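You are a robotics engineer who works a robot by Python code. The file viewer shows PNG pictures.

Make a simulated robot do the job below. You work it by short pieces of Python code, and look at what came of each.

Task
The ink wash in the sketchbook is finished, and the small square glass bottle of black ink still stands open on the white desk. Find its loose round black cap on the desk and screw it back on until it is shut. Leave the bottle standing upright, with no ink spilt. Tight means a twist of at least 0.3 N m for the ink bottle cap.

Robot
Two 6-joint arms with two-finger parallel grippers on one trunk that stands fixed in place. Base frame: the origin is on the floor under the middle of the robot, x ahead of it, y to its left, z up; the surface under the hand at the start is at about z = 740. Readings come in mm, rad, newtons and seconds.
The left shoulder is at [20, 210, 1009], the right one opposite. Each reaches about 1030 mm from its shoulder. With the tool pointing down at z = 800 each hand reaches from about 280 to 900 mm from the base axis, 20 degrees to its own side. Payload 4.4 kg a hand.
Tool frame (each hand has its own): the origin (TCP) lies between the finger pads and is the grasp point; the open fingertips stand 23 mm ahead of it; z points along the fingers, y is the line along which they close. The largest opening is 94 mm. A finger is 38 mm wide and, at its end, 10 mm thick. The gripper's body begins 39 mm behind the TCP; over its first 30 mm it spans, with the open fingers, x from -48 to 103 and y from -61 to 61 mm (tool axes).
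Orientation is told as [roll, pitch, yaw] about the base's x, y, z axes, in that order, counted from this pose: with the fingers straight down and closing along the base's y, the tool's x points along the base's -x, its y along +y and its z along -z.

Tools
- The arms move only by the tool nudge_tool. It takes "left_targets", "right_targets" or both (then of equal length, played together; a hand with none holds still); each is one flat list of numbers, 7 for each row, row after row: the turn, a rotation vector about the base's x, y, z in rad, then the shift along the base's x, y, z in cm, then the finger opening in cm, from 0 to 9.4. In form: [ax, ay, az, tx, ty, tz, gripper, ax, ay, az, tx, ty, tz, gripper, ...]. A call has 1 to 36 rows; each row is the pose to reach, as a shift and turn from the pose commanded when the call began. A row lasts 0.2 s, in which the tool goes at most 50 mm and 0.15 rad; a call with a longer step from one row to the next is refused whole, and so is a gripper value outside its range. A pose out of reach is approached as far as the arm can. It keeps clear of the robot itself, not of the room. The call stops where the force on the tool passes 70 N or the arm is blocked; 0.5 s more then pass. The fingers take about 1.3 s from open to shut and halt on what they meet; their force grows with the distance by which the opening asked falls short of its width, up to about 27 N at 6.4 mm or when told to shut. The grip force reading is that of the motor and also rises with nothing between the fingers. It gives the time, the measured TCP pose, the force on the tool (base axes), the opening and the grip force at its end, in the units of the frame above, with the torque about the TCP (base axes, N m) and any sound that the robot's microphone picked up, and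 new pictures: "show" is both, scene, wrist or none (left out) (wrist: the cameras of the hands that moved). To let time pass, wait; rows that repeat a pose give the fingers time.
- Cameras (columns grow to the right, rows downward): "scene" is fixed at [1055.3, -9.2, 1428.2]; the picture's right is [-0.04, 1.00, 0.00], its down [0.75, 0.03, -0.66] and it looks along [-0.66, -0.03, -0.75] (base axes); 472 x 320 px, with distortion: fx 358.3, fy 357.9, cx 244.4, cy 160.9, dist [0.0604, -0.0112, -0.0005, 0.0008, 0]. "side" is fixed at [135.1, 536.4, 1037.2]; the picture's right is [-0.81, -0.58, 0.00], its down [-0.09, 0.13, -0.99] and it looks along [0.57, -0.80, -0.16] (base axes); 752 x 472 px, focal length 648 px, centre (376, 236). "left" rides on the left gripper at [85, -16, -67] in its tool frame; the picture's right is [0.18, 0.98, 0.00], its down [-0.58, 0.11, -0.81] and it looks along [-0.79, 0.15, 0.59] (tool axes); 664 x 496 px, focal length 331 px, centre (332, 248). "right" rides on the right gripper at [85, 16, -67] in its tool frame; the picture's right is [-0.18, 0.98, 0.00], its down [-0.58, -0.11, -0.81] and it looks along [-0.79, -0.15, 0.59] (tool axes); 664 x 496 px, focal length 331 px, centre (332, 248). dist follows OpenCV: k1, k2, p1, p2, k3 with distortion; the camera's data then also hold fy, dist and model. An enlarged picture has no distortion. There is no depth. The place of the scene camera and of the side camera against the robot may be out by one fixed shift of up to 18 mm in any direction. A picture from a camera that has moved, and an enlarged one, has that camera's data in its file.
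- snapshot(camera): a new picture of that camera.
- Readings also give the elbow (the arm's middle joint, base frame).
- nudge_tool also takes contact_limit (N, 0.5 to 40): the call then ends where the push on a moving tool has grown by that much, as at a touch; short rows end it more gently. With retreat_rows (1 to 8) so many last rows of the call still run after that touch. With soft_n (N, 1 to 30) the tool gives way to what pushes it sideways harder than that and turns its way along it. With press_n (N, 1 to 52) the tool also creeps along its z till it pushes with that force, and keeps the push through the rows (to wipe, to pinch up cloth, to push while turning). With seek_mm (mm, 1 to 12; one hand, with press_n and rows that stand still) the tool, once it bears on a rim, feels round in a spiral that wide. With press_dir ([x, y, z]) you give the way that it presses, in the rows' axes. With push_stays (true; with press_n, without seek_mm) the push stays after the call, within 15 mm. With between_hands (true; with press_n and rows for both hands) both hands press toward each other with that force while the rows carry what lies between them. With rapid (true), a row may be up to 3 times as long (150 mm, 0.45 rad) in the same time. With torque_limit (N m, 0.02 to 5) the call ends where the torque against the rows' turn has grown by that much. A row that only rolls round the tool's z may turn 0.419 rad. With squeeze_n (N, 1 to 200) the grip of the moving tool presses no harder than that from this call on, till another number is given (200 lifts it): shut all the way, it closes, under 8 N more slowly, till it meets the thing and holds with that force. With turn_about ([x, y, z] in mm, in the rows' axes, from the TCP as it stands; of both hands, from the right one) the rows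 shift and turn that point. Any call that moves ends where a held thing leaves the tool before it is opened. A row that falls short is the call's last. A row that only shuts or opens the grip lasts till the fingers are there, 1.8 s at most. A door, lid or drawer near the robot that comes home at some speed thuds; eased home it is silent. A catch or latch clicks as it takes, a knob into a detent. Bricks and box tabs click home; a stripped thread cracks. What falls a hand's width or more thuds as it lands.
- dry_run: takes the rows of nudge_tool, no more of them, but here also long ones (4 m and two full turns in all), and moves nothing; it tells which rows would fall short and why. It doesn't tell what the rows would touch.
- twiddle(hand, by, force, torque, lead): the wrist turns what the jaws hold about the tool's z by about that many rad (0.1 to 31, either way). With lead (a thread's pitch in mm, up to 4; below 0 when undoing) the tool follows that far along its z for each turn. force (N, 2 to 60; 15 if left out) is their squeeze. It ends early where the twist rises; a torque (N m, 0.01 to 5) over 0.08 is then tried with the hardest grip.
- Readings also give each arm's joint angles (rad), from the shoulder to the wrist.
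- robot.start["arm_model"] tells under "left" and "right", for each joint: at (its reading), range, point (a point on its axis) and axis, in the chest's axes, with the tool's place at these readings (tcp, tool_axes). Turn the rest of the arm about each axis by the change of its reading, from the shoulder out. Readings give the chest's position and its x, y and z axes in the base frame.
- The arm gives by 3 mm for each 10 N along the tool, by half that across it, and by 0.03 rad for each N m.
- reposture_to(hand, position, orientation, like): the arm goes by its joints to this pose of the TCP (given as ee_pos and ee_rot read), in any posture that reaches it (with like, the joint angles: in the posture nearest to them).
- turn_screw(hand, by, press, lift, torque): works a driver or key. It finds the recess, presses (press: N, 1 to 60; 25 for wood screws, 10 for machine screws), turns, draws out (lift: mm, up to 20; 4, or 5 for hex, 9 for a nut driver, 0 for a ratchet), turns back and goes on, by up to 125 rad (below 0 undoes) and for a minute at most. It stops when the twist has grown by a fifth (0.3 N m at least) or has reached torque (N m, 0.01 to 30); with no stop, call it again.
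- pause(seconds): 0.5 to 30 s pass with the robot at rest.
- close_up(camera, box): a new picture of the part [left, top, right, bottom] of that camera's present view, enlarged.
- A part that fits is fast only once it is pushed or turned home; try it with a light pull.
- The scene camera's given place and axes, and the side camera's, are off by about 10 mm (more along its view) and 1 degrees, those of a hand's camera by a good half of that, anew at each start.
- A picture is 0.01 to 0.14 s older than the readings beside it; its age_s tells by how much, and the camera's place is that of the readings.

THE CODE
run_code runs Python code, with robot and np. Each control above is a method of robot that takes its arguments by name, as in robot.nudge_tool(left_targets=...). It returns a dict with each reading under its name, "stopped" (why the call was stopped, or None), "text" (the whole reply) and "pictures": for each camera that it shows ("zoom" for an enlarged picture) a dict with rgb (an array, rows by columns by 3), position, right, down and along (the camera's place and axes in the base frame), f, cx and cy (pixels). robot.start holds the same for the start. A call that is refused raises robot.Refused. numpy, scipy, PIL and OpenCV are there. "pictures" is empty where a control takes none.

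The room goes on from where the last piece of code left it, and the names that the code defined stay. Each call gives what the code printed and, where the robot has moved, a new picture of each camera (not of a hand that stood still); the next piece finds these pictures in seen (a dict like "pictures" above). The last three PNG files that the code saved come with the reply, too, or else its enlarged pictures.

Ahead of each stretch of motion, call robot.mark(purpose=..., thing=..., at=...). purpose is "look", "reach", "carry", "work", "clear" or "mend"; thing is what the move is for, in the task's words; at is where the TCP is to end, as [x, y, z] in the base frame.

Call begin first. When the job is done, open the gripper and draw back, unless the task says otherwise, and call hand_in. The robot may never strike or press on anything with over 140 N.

Request:
begin()

```text
The code runs in /workdir/runs/start0.
time_s: 0.0
left_ee_pos: [523.4, 217.8, 1052.2]
left_ee_rot: [-0.002, -0.001, -0.001]
left_wrist_force: [-0.6, -0.7, 1.3]
left_ft_torque: [-0.01, 0.01, -0.01]
left_finger_gap: 93.8
left_finger_force: 0.0
left_joint angles: [-0.26, 0.34, 0.0, 2.032, -0.431, 0.911, 0.552]
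left_elbow: [208.1, 308.3, 1425.8]
right_ee_pos: [706.2, -226.4, 1063.1]
right_ee_rot: [-0.001, 0.0, 0.0]
right_wrist_force: [-0.4, 0.5, -0.7]
right_ft_torque: [0.04, 0.0, -0.02]
right_finger_gap: 94.0
right_finger_force: 0.1
right_joint angles: [-0.188, 0.681, 0.0, 1.377, -0.374, 1.178, 0.349]
right_elbow: [342.5, -267.3, 1347.0]
chest position: [1.0, 0.0, 1007.7]
chest axes: [[1.0, 0.0, 0.0], [0.0, 1.0, 0.0], [0.0, 0.0, 1.0]]
at 0 s; pictures: scene, right, left, side
```

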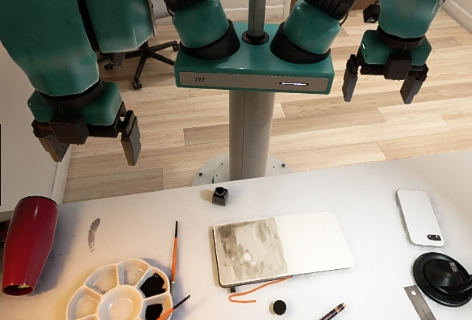

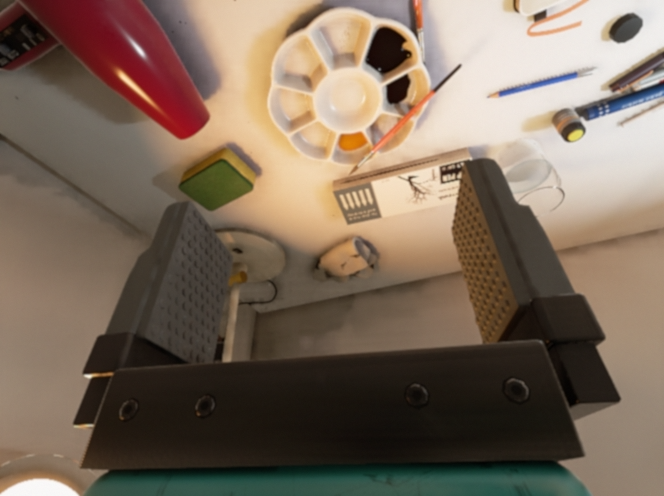

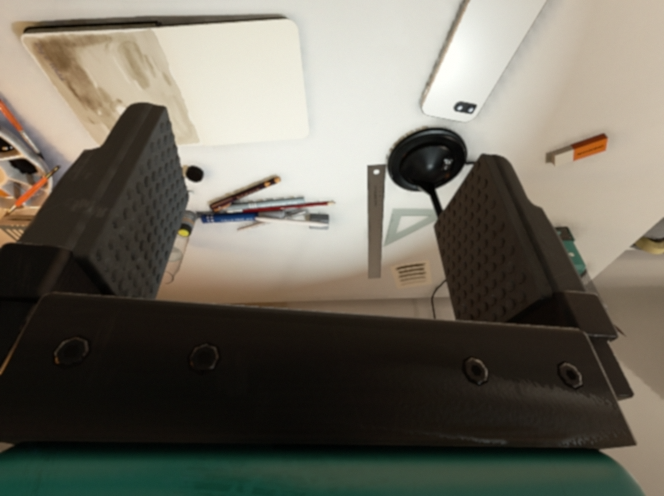

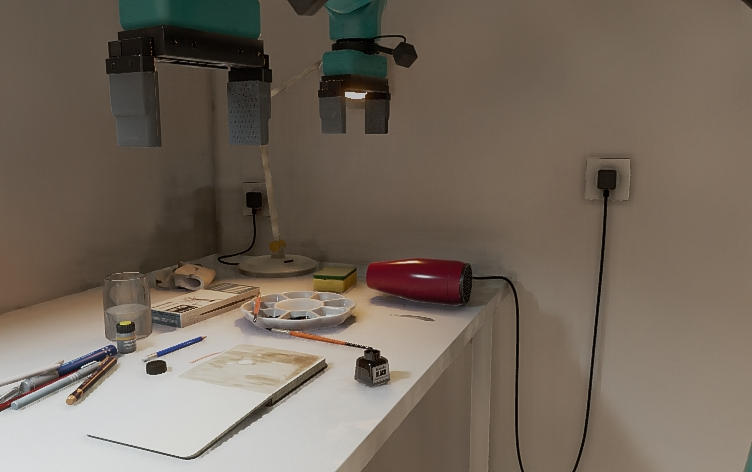

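```python
from PIL import Image
print(robot.start.keys())
print(robot.start['arm_model'])
for k,p in robot.start['pictures'].items():
    print(k,{a:b for a,b in p.items() if a!='rgb'})
z1=robot.close_up(camera='side',box=[340,335,410,395])
z2=robot.close_up(camera='scene',box=[196,175,246,215])
z3=robot.close_up(camera='side',box=[125,345,190,390])
for n,z in zip('abc',(z1,z2,z3)):
    p=z['pictures']['zoom']; print({a:b for a,b in p.items() if a!='rgb'},p['rgb'].shape)
    Image.fromarray(p['rgb']).save(n+'.png')
```

```text
dict_keys(['stopped', 'text', 'time_s', 'left_ee_pos', 'left_ee_rot', 'left_wrist_force', 'left_ft_torque', 'left_finger_gap', 'left_finger_force', 'left_joint angles', 'left_elbow', 'right_ee_pos', 'right_ee_rot', 'right_wrist_force', 'right_ft_torque', 'right_finger_gap', 'right_finger_force', 'right_joint angles', 'right_elbow', 'chest position', 'chest axes', 'pictures', 'arm_model'])
{'left': {'at': [-0.26093, 0.33947, 0.0, 2.03087, -0.43127, 0.91036, 0.55083], 'range': [[-2.25147, 2.25147], [-1.46608, 2.05949], [0.0, 0.0], [0.03491, 2.56563], [-2.86234, 2.86234], [-2.00713, 2.00713], [-3.00197, 3.00197]], 'point': [[20.0, 148.4, -167.7], [20.0, 209.6, 0.0], [65.1, 243.7, 128.4], [207.8, 309.0, 418.5], [316.1, 262.5, 375.4], [522.7, 218.2, 221.3], [522.8, 218.1, 151.3]], 'axis': [[0.0, 0.3429, 0.9394], [0.2579, 0.9076, -0.3313], [0.0, 0.0, 0.0], [0.2579, 0.9076, -0.3313], [-0.6734, 0.4148, 0.612], [0.524, 0.8517, -0.0007], [-0.0012, 0.0016, 1.0]], 'slides': [False, False, False, False, False, False, False], 'tcp': [522.9, 218.0, 44.3], 'tool_axes': [[-1.0, 0.0006, -0.0012], [0.0006, 1.0, -0.0015], [0.0012, -0.0016, -1.0]]}, 'right': {'at': [-0.18797, 0.68138, 0.0, 1.37706, -0.37333, 1.17722, 0.34907], 'range': [[-2.25147, 2.25147], [-1.46608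, 2.05949], [0.0, 0.0], [0.03491, 2.56563], [-2.86234, 2.86234], [-2.00713, 2.00713], [-3.00197, 3.00197]], 'point': [[20.0, -148.4, -167.7], [20.0, -209.6, 0.0], [106.8, -231.5, 108.0], [340.6, -268.0, 337.8], [462.4, -239.6, 327.6], [705.1, -226.5, 231.0], [705.1, -226.5, 161.0]], 'axis': [[0.0, 0.3429, -0.9394], [-0.1869, 0.9228, 0.3369], [0.0, 0.0, 0.0], [-0.1869, 0.9228, 0.3369], [0.8679, 0.3158, -0.3835], [-0.3419, 0.9397, 0.0], [0.0, 0.0, -1.0]], 'slides': [False, False, False, False, False, False, False], 'tcp': [705.1, -226.5, 54.0], 'tool_axes': [[-1.0, 0.0001, 0.0], [0.0001, 1.0, 0.0], [0.0, 0.0, -1.0]]}}
scene {'position': array([1055.3,   -9.2, 1428.2]), 'right': array([-0.0393,  0.9992,  0.    ]), 'down': array([ 0.7469,  0.0294, -0.6643]), 'along': array([-0.6638, -0.0261, -0.7474]), 'f': 358.3, 'cx': 244.4, 'cy': 160.9, 'fy': 357.9, 'dist': array([ 0.0604, -0.0112, -0.0005,  0.0008,  0.    ]), 'model': 'radial', 'age_s': 0.093}
right {'position': array([ 620.8, -209.8, 1129.3]), 'right': array([ 1.835e-01,  9.830e-01, -1.000e-04]), 'down': array([ 0.5816, -0.1085,  0.8062]), 'along': array([ 0.7925, -0.148 , -0.5916]), 'f': 331.4, 'cx': 332.0, 'cy': 248.0, 'age_s': 0.103}
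left {'position': array([ 438.1,  200.9, 1120.8]), 'right': array([-0.1841,  0.9829, -0.0028]), 'down': array([0.5804, 0.1111, 0.8067]), 'along': array([ 0.7932,  0.1469, -0.5909]), 'f': 331.4, 'cx': 332.0, 'cy': 248.0, 'age_s': 0.098}
side {'position': array([ 135.1,  536.4, 1037.2]), 'right': array([-0.8138, -0.5812,  0.    ]), 'down': array([-0.0932,  0.1305, -0.9871]), 'along': array([ 0.5737, -0.8032, -0.1603]), 'f': 648.4, 'cx': 376.0, 'cy': 236.0, 'age_s': 0.073}
{'position': array([ 135.1,  536.4, 1037.2]), 'right': array([-0.8138, -0.5812,  0.    ]), 'down': array([-0.0932,  0.1305, -0.9871]), 'along': array([ 0.5737, -0.8032, -0.1603]), 'f': 5100.8, 'cx': 383.9, 'cy': -778.8, 'age_s': 0.073} (472, 752, 3)
{'position': array([1055.3,   -9.2, 1428.2]), 'right': array([-0.0393,  0.9992,  0.    ]), 'down': array([ 0.7469,  0.0294, -0.6643]), 'along': array([-0.6638, -0.0261, -0.7474]), 'f': 2855.9, 'cx': 422.4, 'cy': -112.6, 'age_s': 0.093} (319, 472, 3)
{'position': array([ 135.1,  536.4, 1037.2]), 'right': array([-0.8138, -0.5812,  0.    ]), 'down': array([-0.0932,  0.1305, -0.9871]), 'along': array([ 0.5737, -0.8032, -0.1603]), 'f': 6801.0, 'cx': 2667.8, 'cy': -1143.3, 'age_s': 0.073} (472, 752, 3)
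at 0 s; pictures: a.png, b.png, c.png
```

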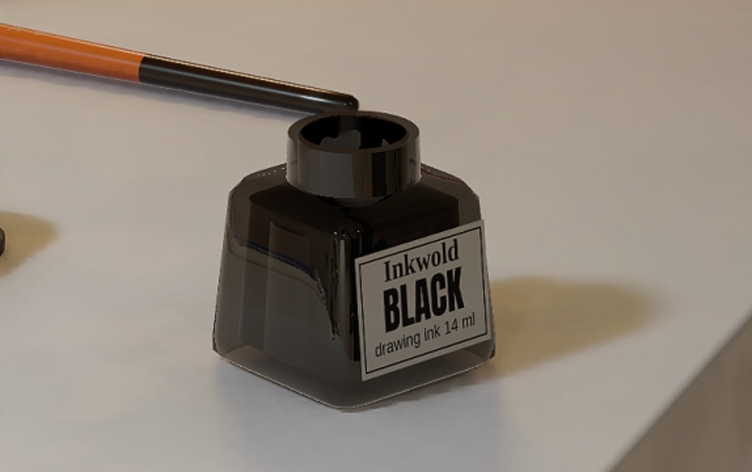

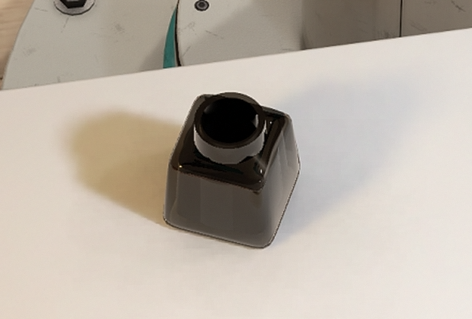

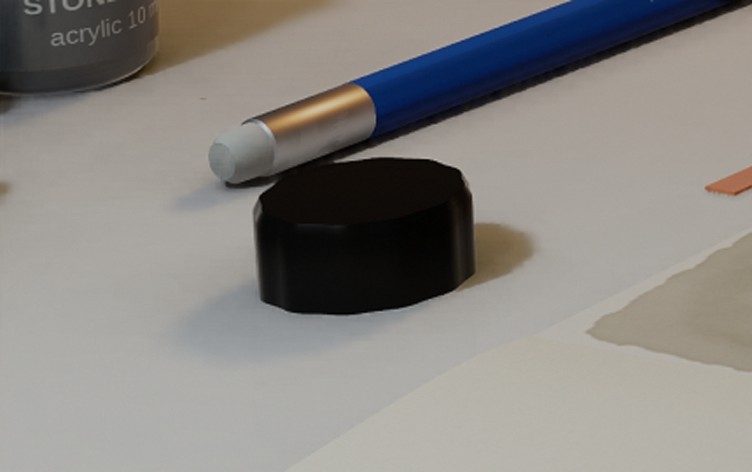

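```python
import cv2
def ray(p,u,v):
    x=(u-p['cx'])/p['f']; y=(v-p['cy'])/p.get('fy',p['f'])
    if 'dist' in p:
        K=np.array([[p['f'],0,p['cx']],[0,p.get('fy',p['f']),p['cy']],[0,0,1]])
        x,y=cv2.undistortPoints(np.array([[[u,v]]],float),K,np.array(p['dist'])).ravel()
    d=np.array(p['along'])+x*np.array(p['right'])+y*np.array(p['down'])
    return np.array(p['position'],float),d/np.linalg.norm(d)
def onz(p,u,v,z):
    o,d=ray(p,u,v); return o+d*(z-o[2])/d[2]
def tri(*rs):
    A=np.zeros((3,3));b=np.zeros(3)
    for o,d in rs:
        M=np.eye(3)-np.outer(d,d);A+=M;b+=M@o
    X=np.linalg.solve(A,b)
    return X,[round(float(np.linalg.norm(np.cross(X-o,d))),2) for o,d in rs]
def proj(p,X):
    d=np.array(X,float)-p['position']; z=d@p['along']
    return np.array([p['cx']+p['f']*(d@p['right'])/z,p['cy']+p.get('fy',p['f'])*(d@p['down'])/z])
np.set_printoptions(precision=2,suppress=True)
A,B,C=[z['pictures']['zoom'] for z in (z1,z2,z3)]
print('neck',tri(ray(A,353,131),ray(B,230,119)))
print('base corners side',[onz(A,*q,740) for q in [(212,355),(343,413),(497,360)]])
print('base corners scene',[onz(B,*q,740) for q in [(162,225),(269,250),(301,170)]])
P0=robot.start['pictures']
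z4=robot.close_up(camera='scene',box=[255,290,305,320])['pictures']['zoom']
z5=robot.close_up(camera='right',box=[590,0,660,55])['pictures']['zoom']
z6=robot.close_up(camera='left',box=[160,145,230,200])['pictures']['zoom']
for n,z in zip('abc',(z4,z5,z6)):
    Image.fromarray(z['rgb']).save(n+'.png')
```

```text
neck (array([573.11, -78.52, 776.14]), [6.83, 6.83])
base corners side [array([589.39, -54.23, 740.  ]), array([559.65, -47.49, 740.  ]), array([552.66, -77.98, 740.  ])]
base corners scene [array([ 578.75, -103.97,  740.  ]), array([586.27, -72.11, 740.  ]), array([557.46, -64.78, 740.  ])]
at 0 s; pictures: a.png, b.png, c.png
```

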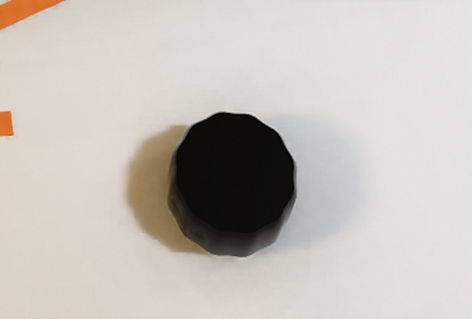

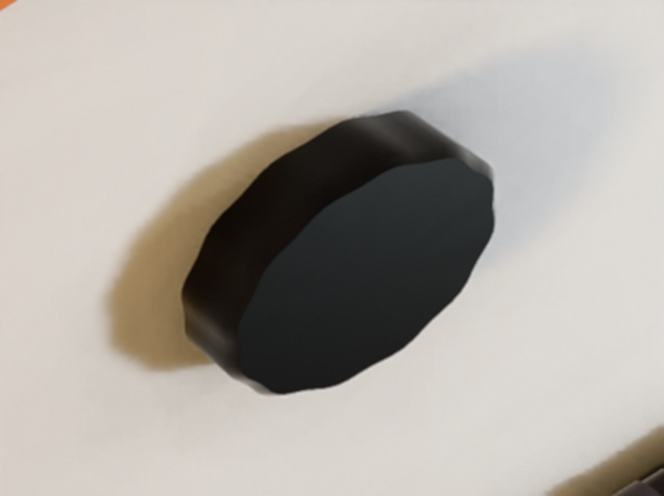

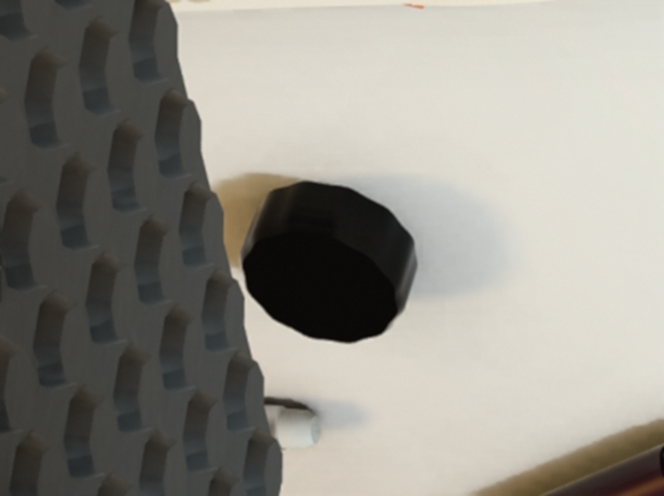

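```python
rs=[ray(C,362,191),ray(z4,235,173),ray(z5,367,276),ray(z6,321,287)]
print(tri(*rs)); print(tri(*rs[:2])); print(tri(*rs[2:]))
for (p,u,v) in [(C,362,191),(z4,235,173),(z5,367,276),(z6,321,287)]:
    print(onz(p,u,v,751))
X=tri(*rs)[0]
print('cap dia',222*((X-C['position'])@C['along'])/C['f'],128*((X-z4['position'])@z4['along'])/z4['f'])
print('cap h',90*((X-C['position'])@C['along'])/C['f'])
N=np.array([573,-78,776.])
print('neck dia',134*((N-A['position'])@A['along'])/A['f'],71*((N-B['position'])@B['along'])/B['f'])
print(proj(A,N)-proj(A,N-[0,0,10]),proj(C,X)-proj(C,X-[0,0,10]))
s=robot.close_up(camera='scene',box=[130,160,370,320])['pictures']['zoom']
s2=robot.close_up(camera='side',box=[0,230,480,472])['pictures']['zoom']
Image.fromarray(s['rgb']).resize((944,640)).save('a.png');Image.fromarray(s2['rgb']).save('b.png')
```

```text
(array([811.54,  57.08, 747.44]), [5.7, 10.41, 6.61, 6.48])
(array([813.68,  53.26, 747.48]), [7.66, 7.66])
(array([811.46,  60.61, 746.36]), [5.73, 5.73])
[807.28  66.99 751.  ]
[810.53  46.63 751.  ]
[815.06  61.54 751.  ]
[799.35  61.86 751.  ]
cap dia 26.75076523775803 25.115431495604863
cap h 10.844904826118121
neck dia 20.663753877823083 20.122360621870513
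[  0.01 -62.08] [ -4.41 -79.16]
at 0 s; pictures: a.png, b.png
```

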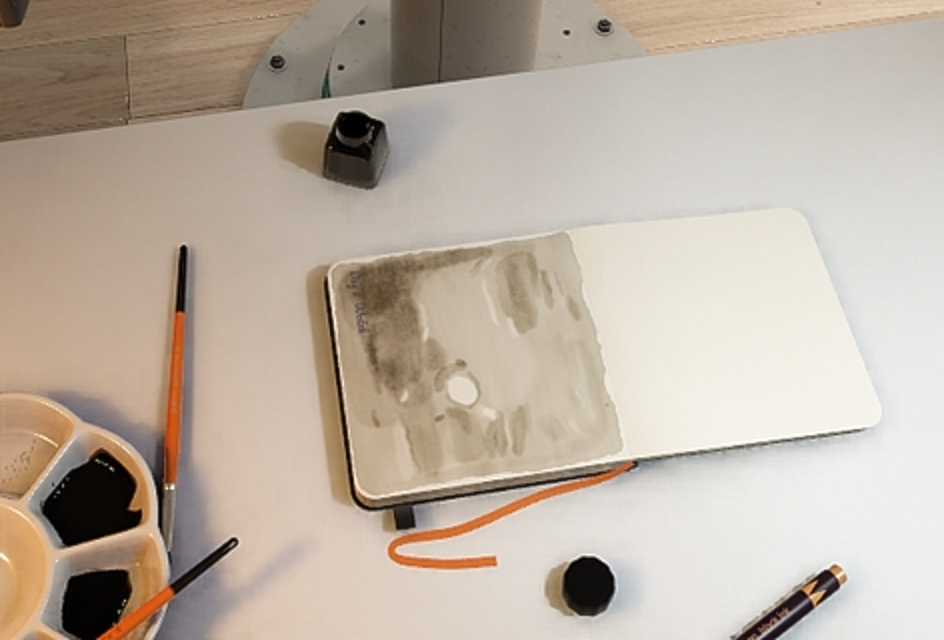

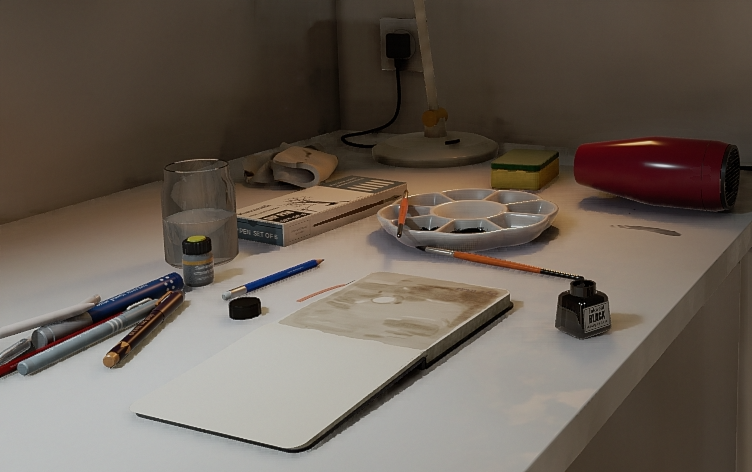

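```python
from scipy.spatial.transform import Rotation as Rot
from PIL import ImageDraw
R0=np.diag([-1.,1,-1])
def toolR(r): return Rot.from_euler('xyz',r).as_matrix()@R0
def pose(s,h): return np.array(s[h+'_ee_pos']),toolR(s[h+'_ee_rot'])
def tips(s,h):
    t,R=pose(s,h);g=s[h+'_finger_gap']/2
    return [t+R@np.array([x,sy*(g+dy),23]) for sy in(-1,1) for dy in (0,10) for x in(-19,19)]
def show(p,pts,name,scale=1):
    im=Image.fromarray(p['rgb']); im=im.resize((im.width*scale,im.height*scale),Image.BICUBIC); d=ImageDraw.Draw(im)
    for X in pts:
        u,v=proj(p,X)*scale; d.ellipse([u-2,v-2,u+2,v+2],outline=(255,0,0))
    im.save(name)
def zoom(c,box): return robot.close_up(camera=c,box=[float(b) for b in box])['pictures']['zoom']
def gam(p,g=0.55):
    q=dict(p);q['rgb']=(255*(p['rgb']/255.)**g).astype(np.uint8);return q
S0=robot.start
fa=zoom('left',[60,80,260,230]); fb=zoom('left',[400,130,600,280]); fs=zoom('side',[95,50,285,160])
show(gam(fa),tips(S0,'left'),'a.png');show(gam(fb),tips(S0,'left'),'b.png');show(gam(fs),tips(S0,'left'),'c.png')
sd=P0['side']
print('glass',onz(sd,128,333,740),'jar',onz(sd,126,350,740),'eraser',onz(sd,144,360,743),'cap',onz(sd,156,363,751),'brown',onz(sd,72,401,744),onz(sd,115,360,744),'book',onz(sd,88,436,745),onz(sd,240,345,750))
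print('desk edge',onz(sd,340,470,740),onz(sd,480,315,740))
```

```text
glass [975.66  -5.35 740.  ] jar [910.56  41.29 740.  ] eraser [849.    55.76 743.  ] cap [808.08  66.65 751.  ] brown [798.85 181.92 744.  ] [877.15  79.23 744.  ] book [704.96 219.04 745.  ] [776.63 -44.06 750.  ]
desk edge [471.84 119.92 740.  ] [ 592.52 -396.32  740.  ]
at 0 s; pictures: a.png, b.png, c.png
```

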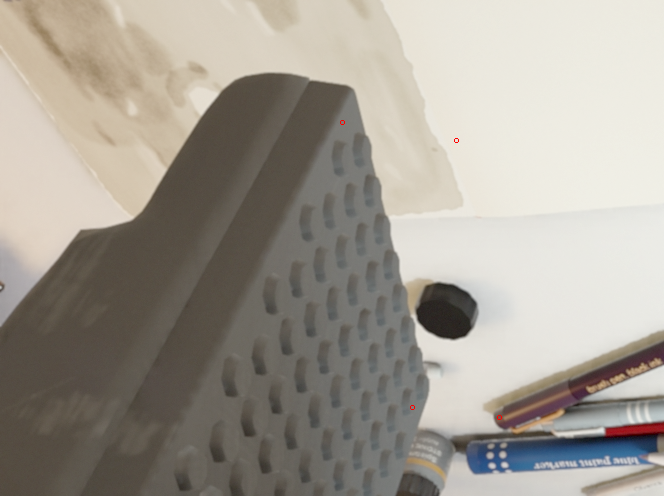

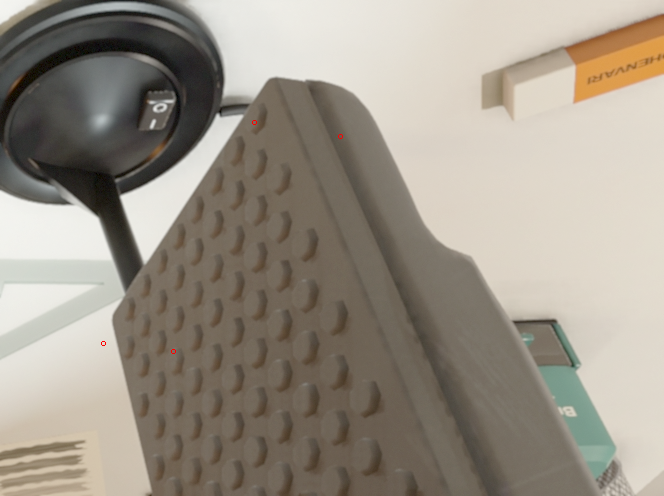

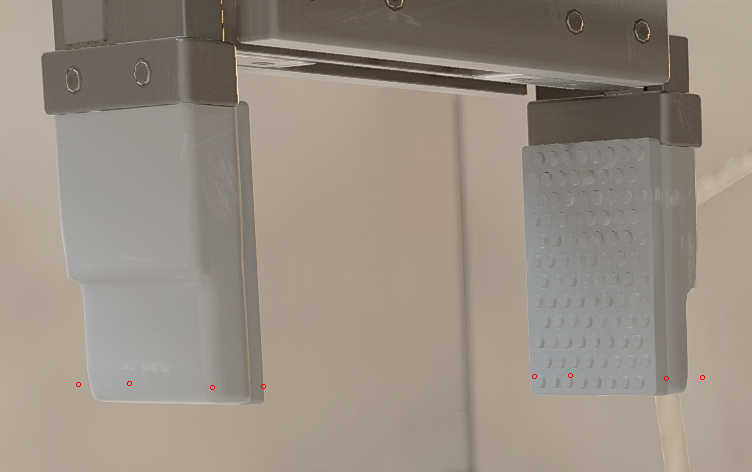

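```python
def montage(items,name,half=20,T=300,cols=4):
    # items: (camera,u,v); returns per-tile camera dicts in tile pixel coords
    out=[];rows=(len(items)+cols-1)//cols
    M=Image.new('RGB',(T*cols,T*rows))
    for i,(c,u,v) in enumerate(items):
        H,W=P0[c]['rgb'].shape[:2]
        l=min(max(u-half,0),W-2*half);t=min(max(v-half,0),H-2*half)
        p=zoom(c,[l,t,l+2*half,t+2*half]);h,w=p['rgb'].shape[:2]
        x0=(w-h)//2;s=T/h
        im=Image.fromarray(gam(p,0.7)['rgb'][:,x0:x0+h]).resize((T,T),Image.LANCZOS)
        ox,oy=(i%cols)*T,(i//cols)*T
        M.paste(im,(ox,oy))
        q={k:p[k] for k in('position','right','down','along')};q.update(f=p['f']*s,cx=(p['cx']-x0)*s+ox,cy=p['cy']*s+oy,cam=c)
        out.append(q)
    M.save(name);return out
m1=montage([('scene',187,296),('right',458,68),('left',56,168),('side',261,292),
 ('scene',342,305),('left',276,180),('side',72,400),('side',126,325),
 ('right',572,131),('left',184,232),('right',490,97),('side',205,338)],'a.png')
m2=montage([('scene',412,292),('left',376,172),('scene',434,237),('left',465,107),
 ('scene',348,92),('scene',408,95),('scene',55,152),('scene',131,155),
 ('side',333,122),('side',377,122),('right',188,206),('right',470,162)],'b.png')
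m3=montage([('right',228,250),('right',456,228),('scene',177,225),('side',366,348),('right',588,70),('side',147,359),('scene',252,300),('right',578,22)],'c.png')
```

```text
at 0 s; pictures: a.png, b.png, c.png
```

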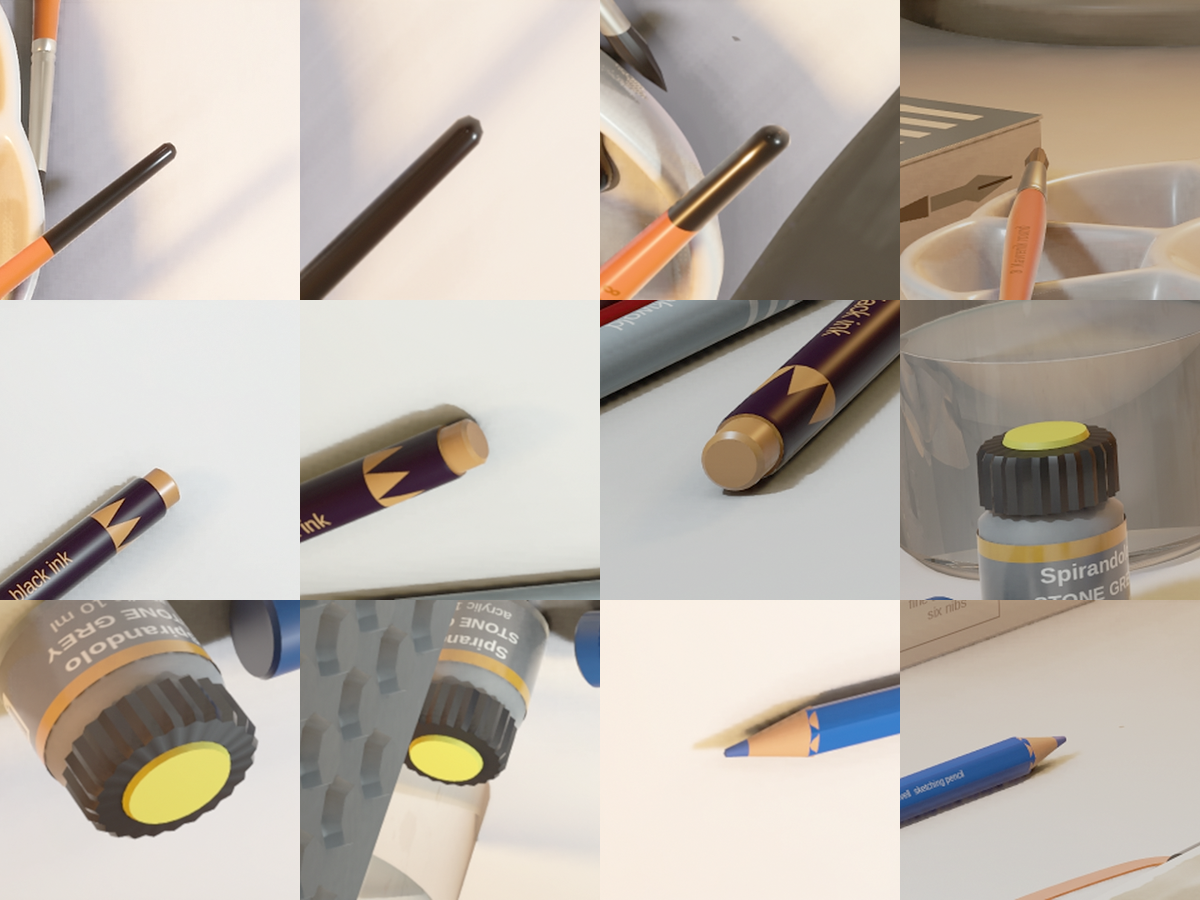

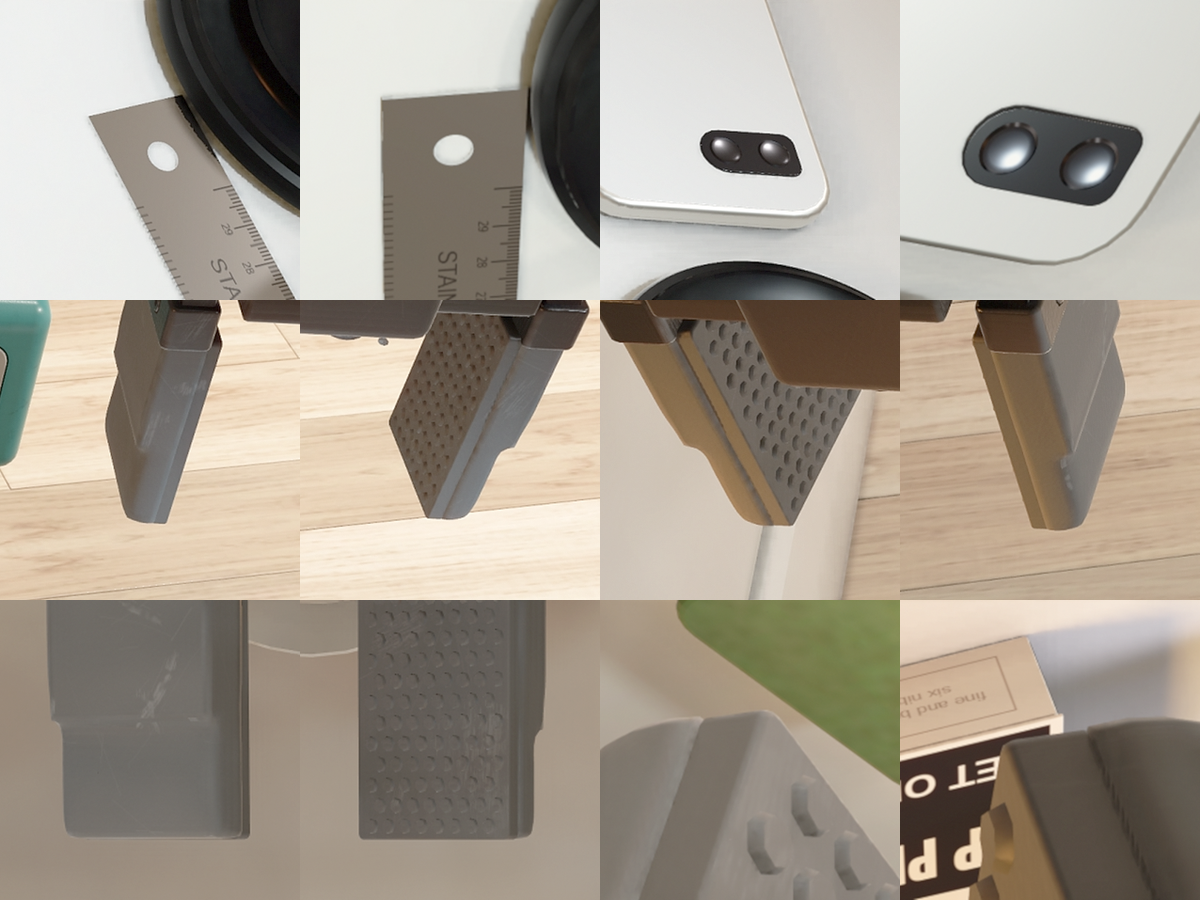

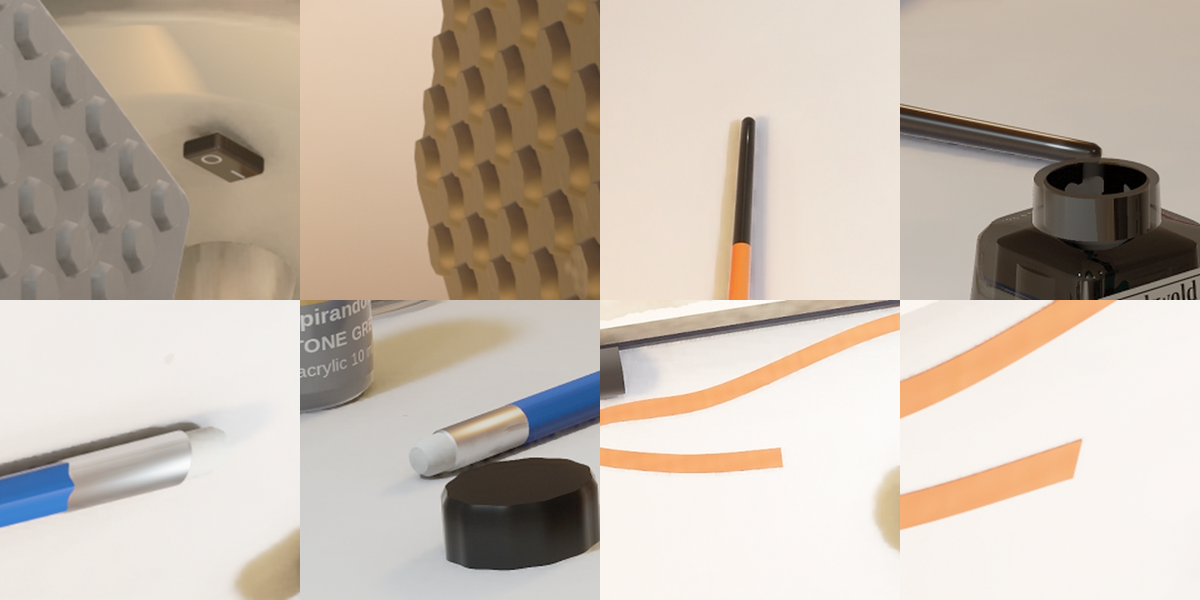

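```python
from scipy.optimize import least_squares
CAMS=['scene','side','left','right']
def tag(p,c): p['cam']=c; return p
for p,c in [(A,'side'),(B,'scene'),(C,'side'),(z4,'scene'),(z5,'right'),(z6,'left'),(fa,'left'),(fb,'left'),(fs,'side')]: tag(p,c)
for c in CAMS: tag(P0[c],c)
def zoom(c,box): return tag(robot.close_up(camera=c,box=[float(b) for b in box])['pictures']['zoom'],c)
COR={c:np.zeros(6) for c in CAMS}
def fix(p,cor=None):
    e=(cor or COR)[p['cam']];M=np.array([p['right'],p['down'],p['along']]).T
    M2=M@Rot.from_rotvec(e[3:]).as_matrix();q=dict(p)
    q.update(position=p['position']+M@e[:3],right=M2[:,0],down=M2[:,1],along=M2[:,2]);return q
OBS={'cap':[(C,362,191),(z4,235,173),(z5,367,276),(z6,321,287)],
'neck':[(A,353,131),(B,230,119)],
'brush':[(m1[0],168,151),(m1[1],467,131),(m1[2],773,141)],
'pen':[(m1[4],170,483),(m1[5],476,440),(m1[6],729,463)],
'jar':[(m1[7],1046,434),(m1[8],180,786),(m1[9],443,760)],
'ptip':[(m1[10],725,752),(m1[11],1066,740)],
'hole':[(m2[0],163,156),(m2[1],453,150)],
'rc':[(m2[0],89,116),(m2[1],382,98)],
'lens':[(m2[2],725,150),(m2[3],1008,149)],
'b2':[(m3[2],749,122),(m3[3],1093,152)],
'eras':[(m3[4],222,447),(m3[5],419,460),(z6,314,428)],
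'rib':[(m3[6],781,457),(m3[7],1078,458),(C,716,192)]}
# (state, hand, sx, sy, picture, u, v)
FT=[(S0,'left',1,-1,fa,352,87),(S0,'left',-1,-1,fa,426,394),(S0,'left',1,1,fb,272,78),(S0,'left',-1,1,fb,113,317),
(S0,'left',1,1,fs,264,404),(S0,'left',-1,-1,fs,531,393),(S0,'left',1,-1,fs,657,395),
(S0,'left',-1,-1,m2[4],166,523),(S0,'left',-1,1,m2[5],427,518),(S0,'left',1,1,m2[5],389,422),
(S0,'right',-1,-1,m2[6],793,526),(S0,'right',-1,1,m2[7],1032,528),
(S0,'right',1,1,m2[8],250,839),(S0,'right',-1,-1,m2[9],359,839),(S0,'right',1,-1,m2[9],510,839),
(S0,'right',1,-1,m2[10],773,710),(S0,'right',1,1,m2[11],1002,742),(S0,'right',-1,-1,m3[0],191,203)]
def bundle():
    global COR,PT,FG
    names=list(OBS)
    x0=np.concatenate([np.zeros(24),[19,0,23]]+[tri(*[ray(*o) for o in OBS[n]])[0] for n in names])
    def res(x,v=False):
        cor={c:x[6*i:6*i+6] for i,c in enumerate(CAMS)};r=[]
        for c in CAMS:
            k=1 if c in('scene','side') else .55
            r+=list(cor[c][:3]/(10*k))+list(cor[c][3:]/(0.015*k))
        w,dy,tz=x[24:27];r+=[(w-19)/1,dy/.7,(tz-23)/.5]
        for i,n in enumerate(names):
            X=x[27+3*i:30+3*i]
            for p,u,vv in OBS[n]:
                q=fix(p,cor);D=(X-q['position'])@q['along'];e=(proj(q,X)-[u,vv])*D/q['f'];r+=list(e/.4)
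                if v:print(n,p['cam'],e,end='; ')
        for s,h,sx,sy,p,u,vv in FT:
            t,R=pose(s,h);X=t+R@np.array([sx*w,sy*(s[h+'_finger_gap']/2+dy),tz])
            q=fix(p,cor);D=(X-q['position'])@q['along'];e=(proj(q,X)-[u,vv])*D/q['f'];r+=list(e/(.25 if p['cam']==h else .7))
            if v:print(h,p['cam'],e,end='; ')
        return np.array(r)
    o=least_squares(res,x0,x_scale='jac');x=o.x;res(x,True);print()
    sd_=np.sqrt(np.diag(np.linalg.inv(o.jac.T@o.jac)))
    COR={c:x[6*i:6*i+6] for i,c in enumerate(CAMS)};FG=x[24:27]
    PT={n:x[27+3*i:30+3*i] for i,n in enumerate(names)}
    for c in CAMS: print(c,COR[c][:3],np.degrees(COR[c][3:]))
    print('finger',FG,'cost',o.cost)
    for i,n in enumerate(names): print(n,PT[n],sd_[27+3*i:30+3*i])
bundle()
```

```text
cap side [-0.16  0.26]; cap scene [-0.01 -0.16]; cap right [0.03 0.05]; cap left [-0.22  0.14]; neck side [ 0.13 -0.08]; neck scene [0.09 0.12]; brush scene [-0.04  0.04]; brush right [0.21 0.24]; brush left [-0.09 -0.29]; pen scene [-0.36 -0.04]; pen left [ 0.22 -0.02]; pen side [-0.18 -0.09]; jar side [ 0.05 -0.15]; jar right [-0.1  -0.07]; jar left [ 0.17 -0.01]; ptip right [0. 0.]; ptip side [0. 0.]; hole scene [ 0.03 -0.01]; hole left [-0.03 -0.02]; rc scene [-0.07  0.01]; rc left [0.07 0.04]; lens scene [ 0.15 -0.04]; lens left [-0.14 -0.08]; b2 scene [-0.06 -0.08]; b2 side [-0.08  0.05]; eras right [-0.07 -0.2 ]; eras side [-0.03  0.04]; eras left [-0.02  0.23]; rib scene [0.23 0.2 ]; rib right [0.04 0.02]; rib side [ 0.33 -0.05]; left left [-0.08  0.01]; left left [ 0.18 -0.16]; left left [-0.02 -0.06]; left left [-0.05  0.22]; left side [-0.07 -0.23]; left side [0.26 0.2 ]; left side [-0.18  0.3 ]; left scene [0.27 0.06]; left scene [-0.03 -0.26]; left scene [-0.1   0.02]; right scene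 [-0.13  0.11]; right scene [ 0.09 -0.09]; right side [-0.16 -0.28]; right side [ 0.4  -0.02]; right side [-0.44  0.1 ]; right right [-0.03 -0.07]; right right [0.01 0.01]; right right [-0.02  0.03]; 
scene [-0.38  1.   -6.23] [ 0.48  1.12 -0.97]
side [  2.3    2.17 -18.63] [ 0.4   0.38 -0.26]
left [ 4.45  0.87 10.47] [-0.42 -0.6   0.67]
right [-0.05 -8.37 -5.72] [0.01 0.18 0.2 ]
finger [18.47  0.77 22.94] cost 16.34138546648449
cap [805.5   64.72 749.65] [1.19 0.71 1.26]
neck [561.76 -67.07 778.1 ] [1.11 0.67 1.04]
brush [ 801.07 -104.29  765.78] [1.21 0.64 1.21]
pen [792.96 187.74 744.11] [1.18 0.81 1.35]
jar [905.07  39.7  779.77] [1.25 0.77 1.53]
ptip [857.51 -61.84 742.67] [1.34 0.71 1.34]
hole [760.22 327.2  739.46] [1.16 0.92 1.45]
rc [750.23 310.38 739.24] [1.16 0.89 1.41]
lens [638.6  393.61 748.77] [1.11 0.99 1.36]
b2 [ 628.3  -159.29  743.87] [1.25 0.79 1.08]
eras [846.36  55.64 742.47] [1.29 0.76 1.41]
rib [794.06  20.72 739.4 ] [1.23 0.7  1.22]
at 0 s; pictures: none, as the robot has not moved
```

```python
ST=S0
CMD={h:[np.array(S0[h+'_ee_pos'],float),Rot.from_euler('xyz',S0[h+'_ee_rot']),9.4] for h in('left','right')}
def ease(n):
    t=np.arange(1,n+1)/n; return t*t*(3-2*t)
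def rows_to(h,pos,rotvec=(0,0,0),g=None,n=10,via=None):
    p0,_,g0=CMD[h];g=g0 if g is None else g;pos=np.array(pos,float);out=[]
    cp=[p0]+[np.array(v,float) for v in(via or [])]+[pos]
    for s in ease(n):
        q=list(cp)
        while len(q)>1:q=[(1-s)*a+s*b for a,b in zip(q,q[1:])]
        out.append(list(np.array(rotvec,float)*s)+list((q[0]-p0)/10)+[g0+(g-g0)*s])
    return np.array(out)
def flat(r): return [float(x) for x in np.array(r).ravel()]
def rep(s,hs=('left',)):
    print('t',s['time_s'],'stopped',s['stopped'])
    for h in hs: print(h,*[(k,s[h+'_'+k]) for k in('ee_pos','ee_rot','wrist_force','ft_torque','finger_gap','finger_force','joint angles')])
def go(L=None,R=None,**k):
    global ST
    a={}
    if L is not None:a['left_targets']=flat(L)
    if R is not None:a['right_targets']=flat(R)
    ST=robot.nudge_tool(**a,**k)
    for h,r in(('left',L),('right',R)):
        if r is None: continue
        r=np.array(r).reshape(-1,7)[-1]
        if ST['stopped'] or 'press_n' in k or 'soft_n' in k or 'turn_about' in k: CMD[h]=[np.array(ST[h+'_ee_pos'],float),Rot.from_euler('xyz',ST[h+'_ee_rot']),r[6]]
        else: CMD[h]=[CMD[h][0]+r[3:6]*10,Rot.from_rotvec(r[:3])*CMD[h][1],r[6]]
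    print(ST['text']);return ST
tgt=[805.5,64.7,800]
r=rows_to('left',tgt,g=4.6,n=16,via=[[780,78,1010]])
print(robot.dry_run(left_targets=flat(r))['text'])
print(np.abs(np.linalg.norm(np.diff(r[:,3:6],axis=0),axis=1)).max())
```

```text
every row is in reach
4.014368928391957
at 0 s; pictures: scene, side
```

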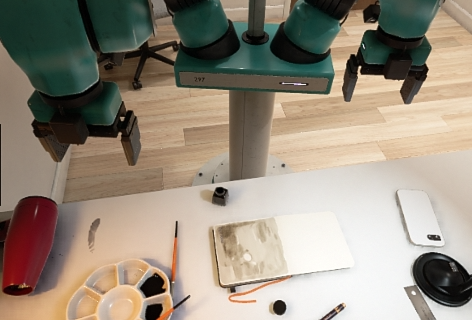

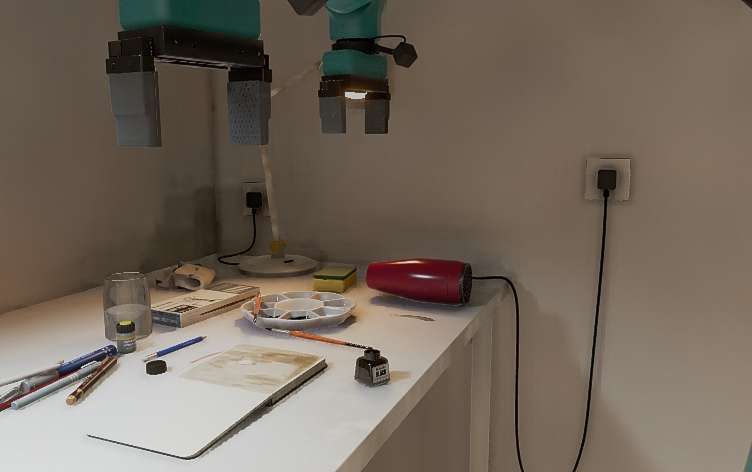

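```python
robot.mark(purpose='reach',thing='ink bottle cap',at=[805.5,64.7,765])
s1=go(L=r,show='both')
w1=zoom('left',[200,20,460,215]); sd1=zoom('side',[105,300,215,390])
capT=PT['cap']
show(gam(fix(w1)),tips(s1,'left')+[capT],'a.png');show(gam(fix(sd1)),tips(s1,'left')+[capT],'b.png')
```

```text
time_s: 3.6
left_ee_pos: [804.7, 63.6, 799.6]
left_ee_rot: [0.003, -0.004, 0.002]
left_wrist_force: [-0.4, 0.7, 0.3]
left_ft_torque: [0.0, -0.01, 0.03]
left_finger_gap: 47.6
left_finger_force: 0.2
left_joint angles: [-0.241, 1.272, 0.0, 0.974, -0.407, 1.016, 0.478]
left_elbow: [466.9, 140.7, 1139.4]
right_ee_pos: [706.2, -226.4, 1063.1]
right_ee_rot: [-0.001, 0.0, 0.0]
right_wrist_force: [0.0, -0.1, -0.6]
right_ft_torque: [-0.01, 0.0, 0.01]
right_finger_gap: 94.0
right_finger_force: 0.1
right_joint angles: [-0.188, 0.681, 0.0, 1.377, -0.374, 1.178, 0.349]
right_elbow: [342.5, -267.3, 1347.0]
left joints allow a turn about the tool's z of: [3.491, -2.443]
chest position: [1.0, 0.0, 1007.7]
chest axes: [[1.0, 0.0, 0.0], [0.0, 1.0, 0.0], [0.0, 0.0, 1.0]]
at 4 s; pictures: scene, left, side, a.png, b.png
```

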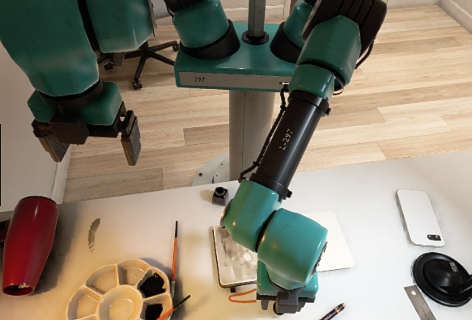

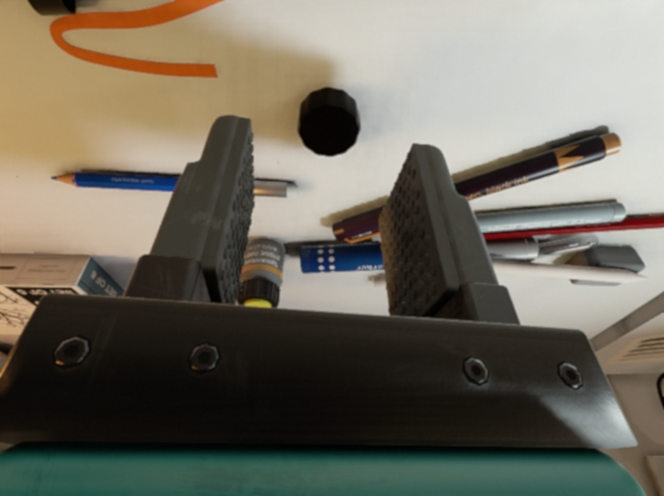

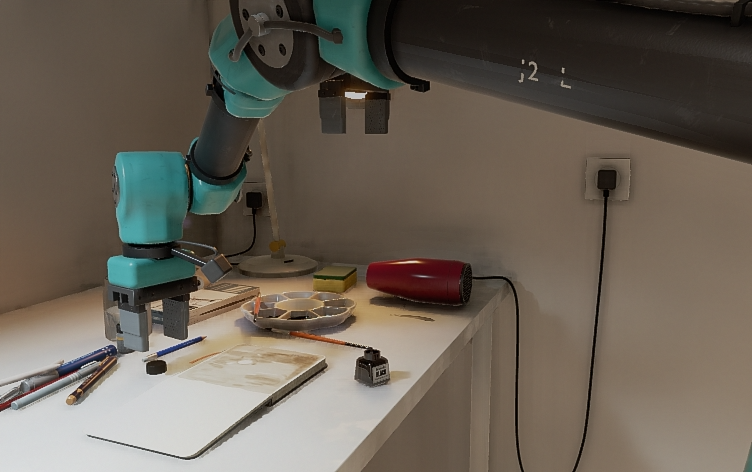

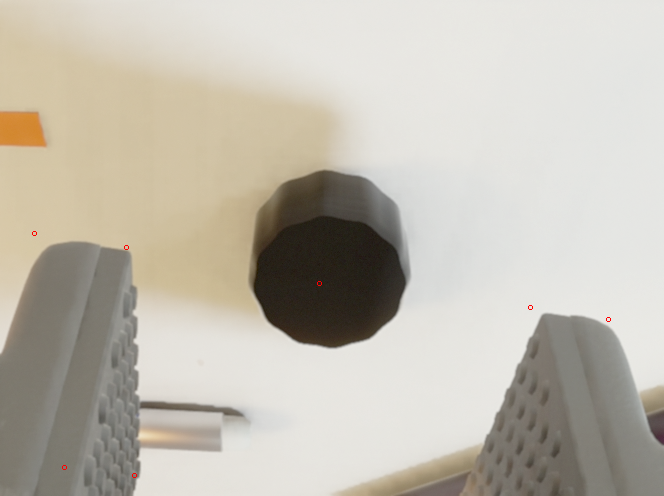

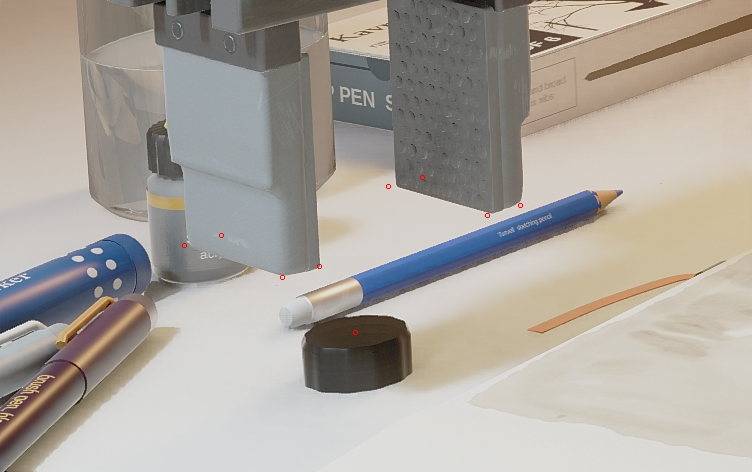

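```python
w1f=tag(s1['pictures']['left'],'left')
m4=montage([('left',55,178),('left',612,144),('left',214,70),('left',245,125),('left',416,150),('left',385,205),('left',250,200),('left',290,188)],'a.png')
w2=zoom('left',[280,80,380,162]);Image.fromarray(gam(w2)['rgb']).save('b.png')
print(w1f['position'],w2['position'], pose(s1,'left')[0]+pose(s1,'left')[1]@np.array([85,-16,-67]))
```

```text
[719.2  47.2 867.6] [719.2  47.2 867.6] [719.47  47.23 866.21]
at 4 s; pictures: a.png, b.png
```

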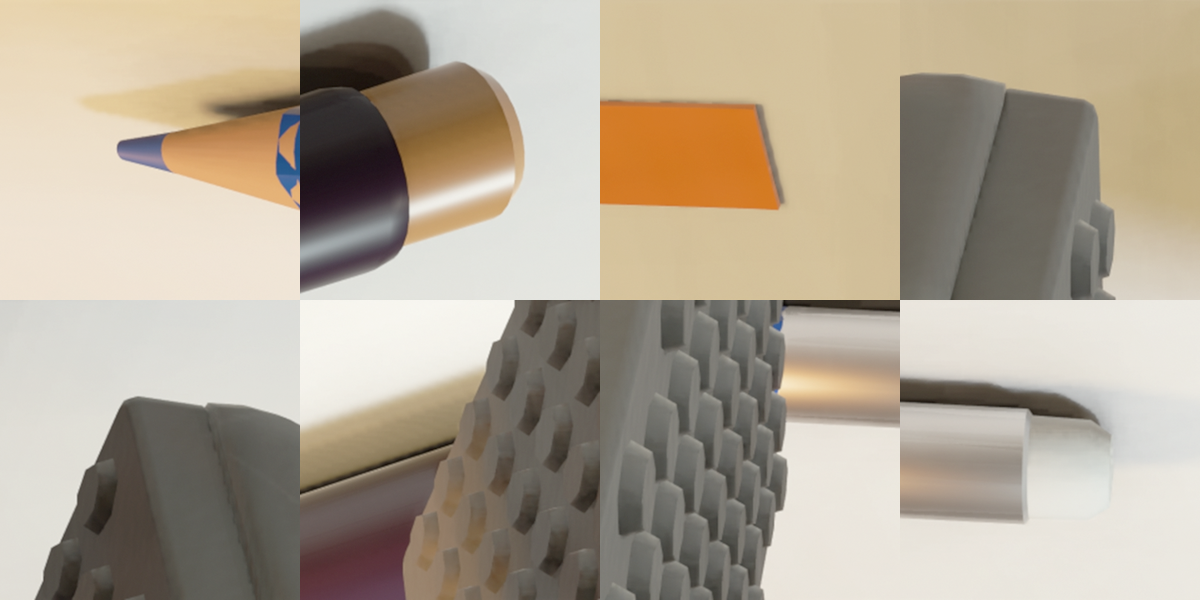

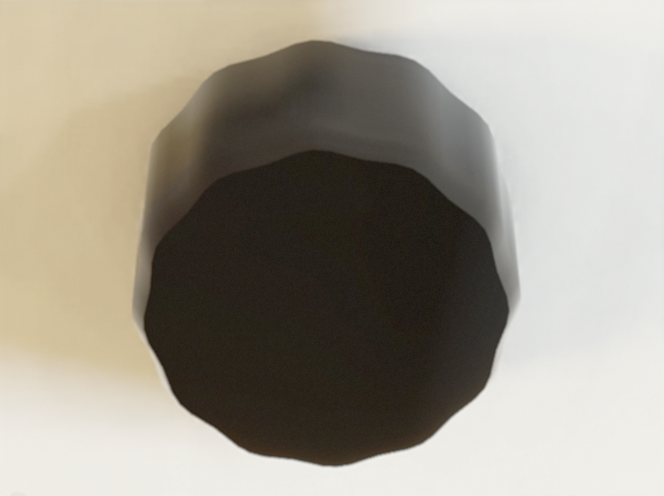

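```python
OBS['cap'].append((w2,327,318));OBS['ptip'].append((m4[0],118,149));OBS['pen'].append((m4[1],497,135));OBS['rib'].append((m4[2],767,158));OBS['eras'].append((m4[7],1110,470))
FT+=[(s1,'left',1,-1,m4[3],1097,102),(s1,'left',1,1,m4[4],126,397),(s1,'left',1,1,sd1,319,269),(s1,'left',-1,-1,sd1,397,186),(s1,'left',1,-1,sd1,490,212)]
bundle()
Xc=PT['cap'];q=fix(w2)
rid=[onz(q,u,v,Xc[2]) for u,v in[(318,150),(412,169),(486,228),(509,310),(490,385),(420,449),(335,466),(250,455),(178,403),(144,322),(155,245),(219,178)]]
rid=np.array(rid);print(rid.mean(0),np.linalg.norm(rid-rid.mean(0),axis=1),np.degrees(np.arctan2(*(rid-rid.mean(0))[:,1::-1].T)))
for z in(738,739,740,741):print(z,np.linalg.norm((onz(q,318,41,z)-rid.mean(0))[:2]))
```

```text
cap side [-0.14  0.25]; cap scene [ 0.07 -0.26]; cap right [-0.07  0.09]; cap left [-0.13  0.09]; cap left [-0.03  0.04]; neck side [ 0.09 -0.06]; neck scene [0.07 0.09]; brush scene [0.06 0.14]; brush right [0.29 0.34]; brush left [-0.23 -0.42]; pen scene [-0.3  -0.07]; pen left [ 0.4  -0.01]; pen side [-0.03 -0.13]; pen left [-0.1  0. ]; jar side [ 0.  -0.1]; jar right [-0.11 -0.18]; jar left [0.1  0.12]; ptip right [0.1  0.01]; ptip side [-0.34  0.28]; ptip left [-0.4   0.04]; hole scene [ 0.02 -0.  ]; hole left [-0.02 -0.01]; rc scene [-0.1   0.01]; rc left [0.09 0.05]; lens scene [ 0.19 -0.05]; lens left [-0.18 -0.11]; b2 scene [-0.09 -0.12]; b2 side [-0.13  0.08]; eras right [-0.05 -0.26]; eras side [-0.05  0.06]; eras left [0.03 0.23]; eras left [-0.12  0.06]; rib scene [0.39 0.15]; rib right [0.03 0.04]; rib side [0.24 0.04]; rib left [-0.23  0.02]; left left [ 0.48 -0.04]; left left [ 0.64 -0.17]; left left [ 0.31 -0.01]; left left [0.18 0.22]; left side [-0.14 -0.12]; left side [0.17 0.25]; left side [-0.29  0.28]; left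 scene [-0.01  0.33]; left scene [-0.06  0.2 ]; left scene [-0.05  0.3 ]; right scene [-0.52 -0.23]; right scene [-0.29 -0.22]; right side [-0.09 -0.41]; right side [ 0.55 -0.21]; right side [-0.24 -0.15]; right right [-0.05 -0.09]; right right [0.02 0.04]; right right [-0.04  0.02]; left left [-0.82 -0.04]; left left [-0.47  0.  ]; left side [ 0.29 -0.78]; left side [ 0.11 -0.25]; left side [0.76 0.14]; 
scene [ 0.94 -0.46 -6.65] [ 0.34  1.04 -1.09]
side [  3.66   2.64 -20.28] [ 0.4   0.28 -0.14]
left [3.53 0.87 9.99] [-0.45 -0.37  0.67]
right [-0.4  -8.58 -6.05] [-0.09  0.33  0.22]
finger [18.55  0.86 22.94] cost 34.17283594156599
cap [805.8   65.9  749.61] [0.38 0.26 0.67]
neck [562.04 -66.76 777.3 ] [0.5  0.56 0.74]
brush [ 801.83 -103.32  765.36] [0.45 0.33 0.78]
pen [793.09 188.97 744.19] [0.37 0.33 0.65]
jar [905.49  41.03 779.9 ] [0.58 0.36 0.71]
ptip [858.39 -60.57 742.25] [0.49 0.35 0.69]
hole [760.07 328.34 739.64] [0.54 0.46 0.9 ]
rc [750.12 311.47 739.39] [0.52 0.44 0.89]
lens [638.22 394.49 748.79] [0.55 0.58 0.97]
b2 [ 628.88 -158.96  743.02] [0.52 0.63 0.77]
eras [846.7   56.94 742.48] [0.49 0.28 0.7 ]
rib [794.48  21.91 739.16] [0.37 0.27 0.69]
[805.84  65.91 749.61] [11.84 11.82 11.98 11.88 12.13 12.27 11.91 12.17 12.03 11.9  12.06 11.94] [-167.86  163.52  133.3   103.18   74.84   41.63   12.56  -16.24  -47.09
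  -79.21 -106.87 -137.  ]
738 12.258414744281794
739 12.802450749087786
740 13.346534181713634
741 13.890659469057766
at 4 s; pictures: none, as the robot has not moved
```

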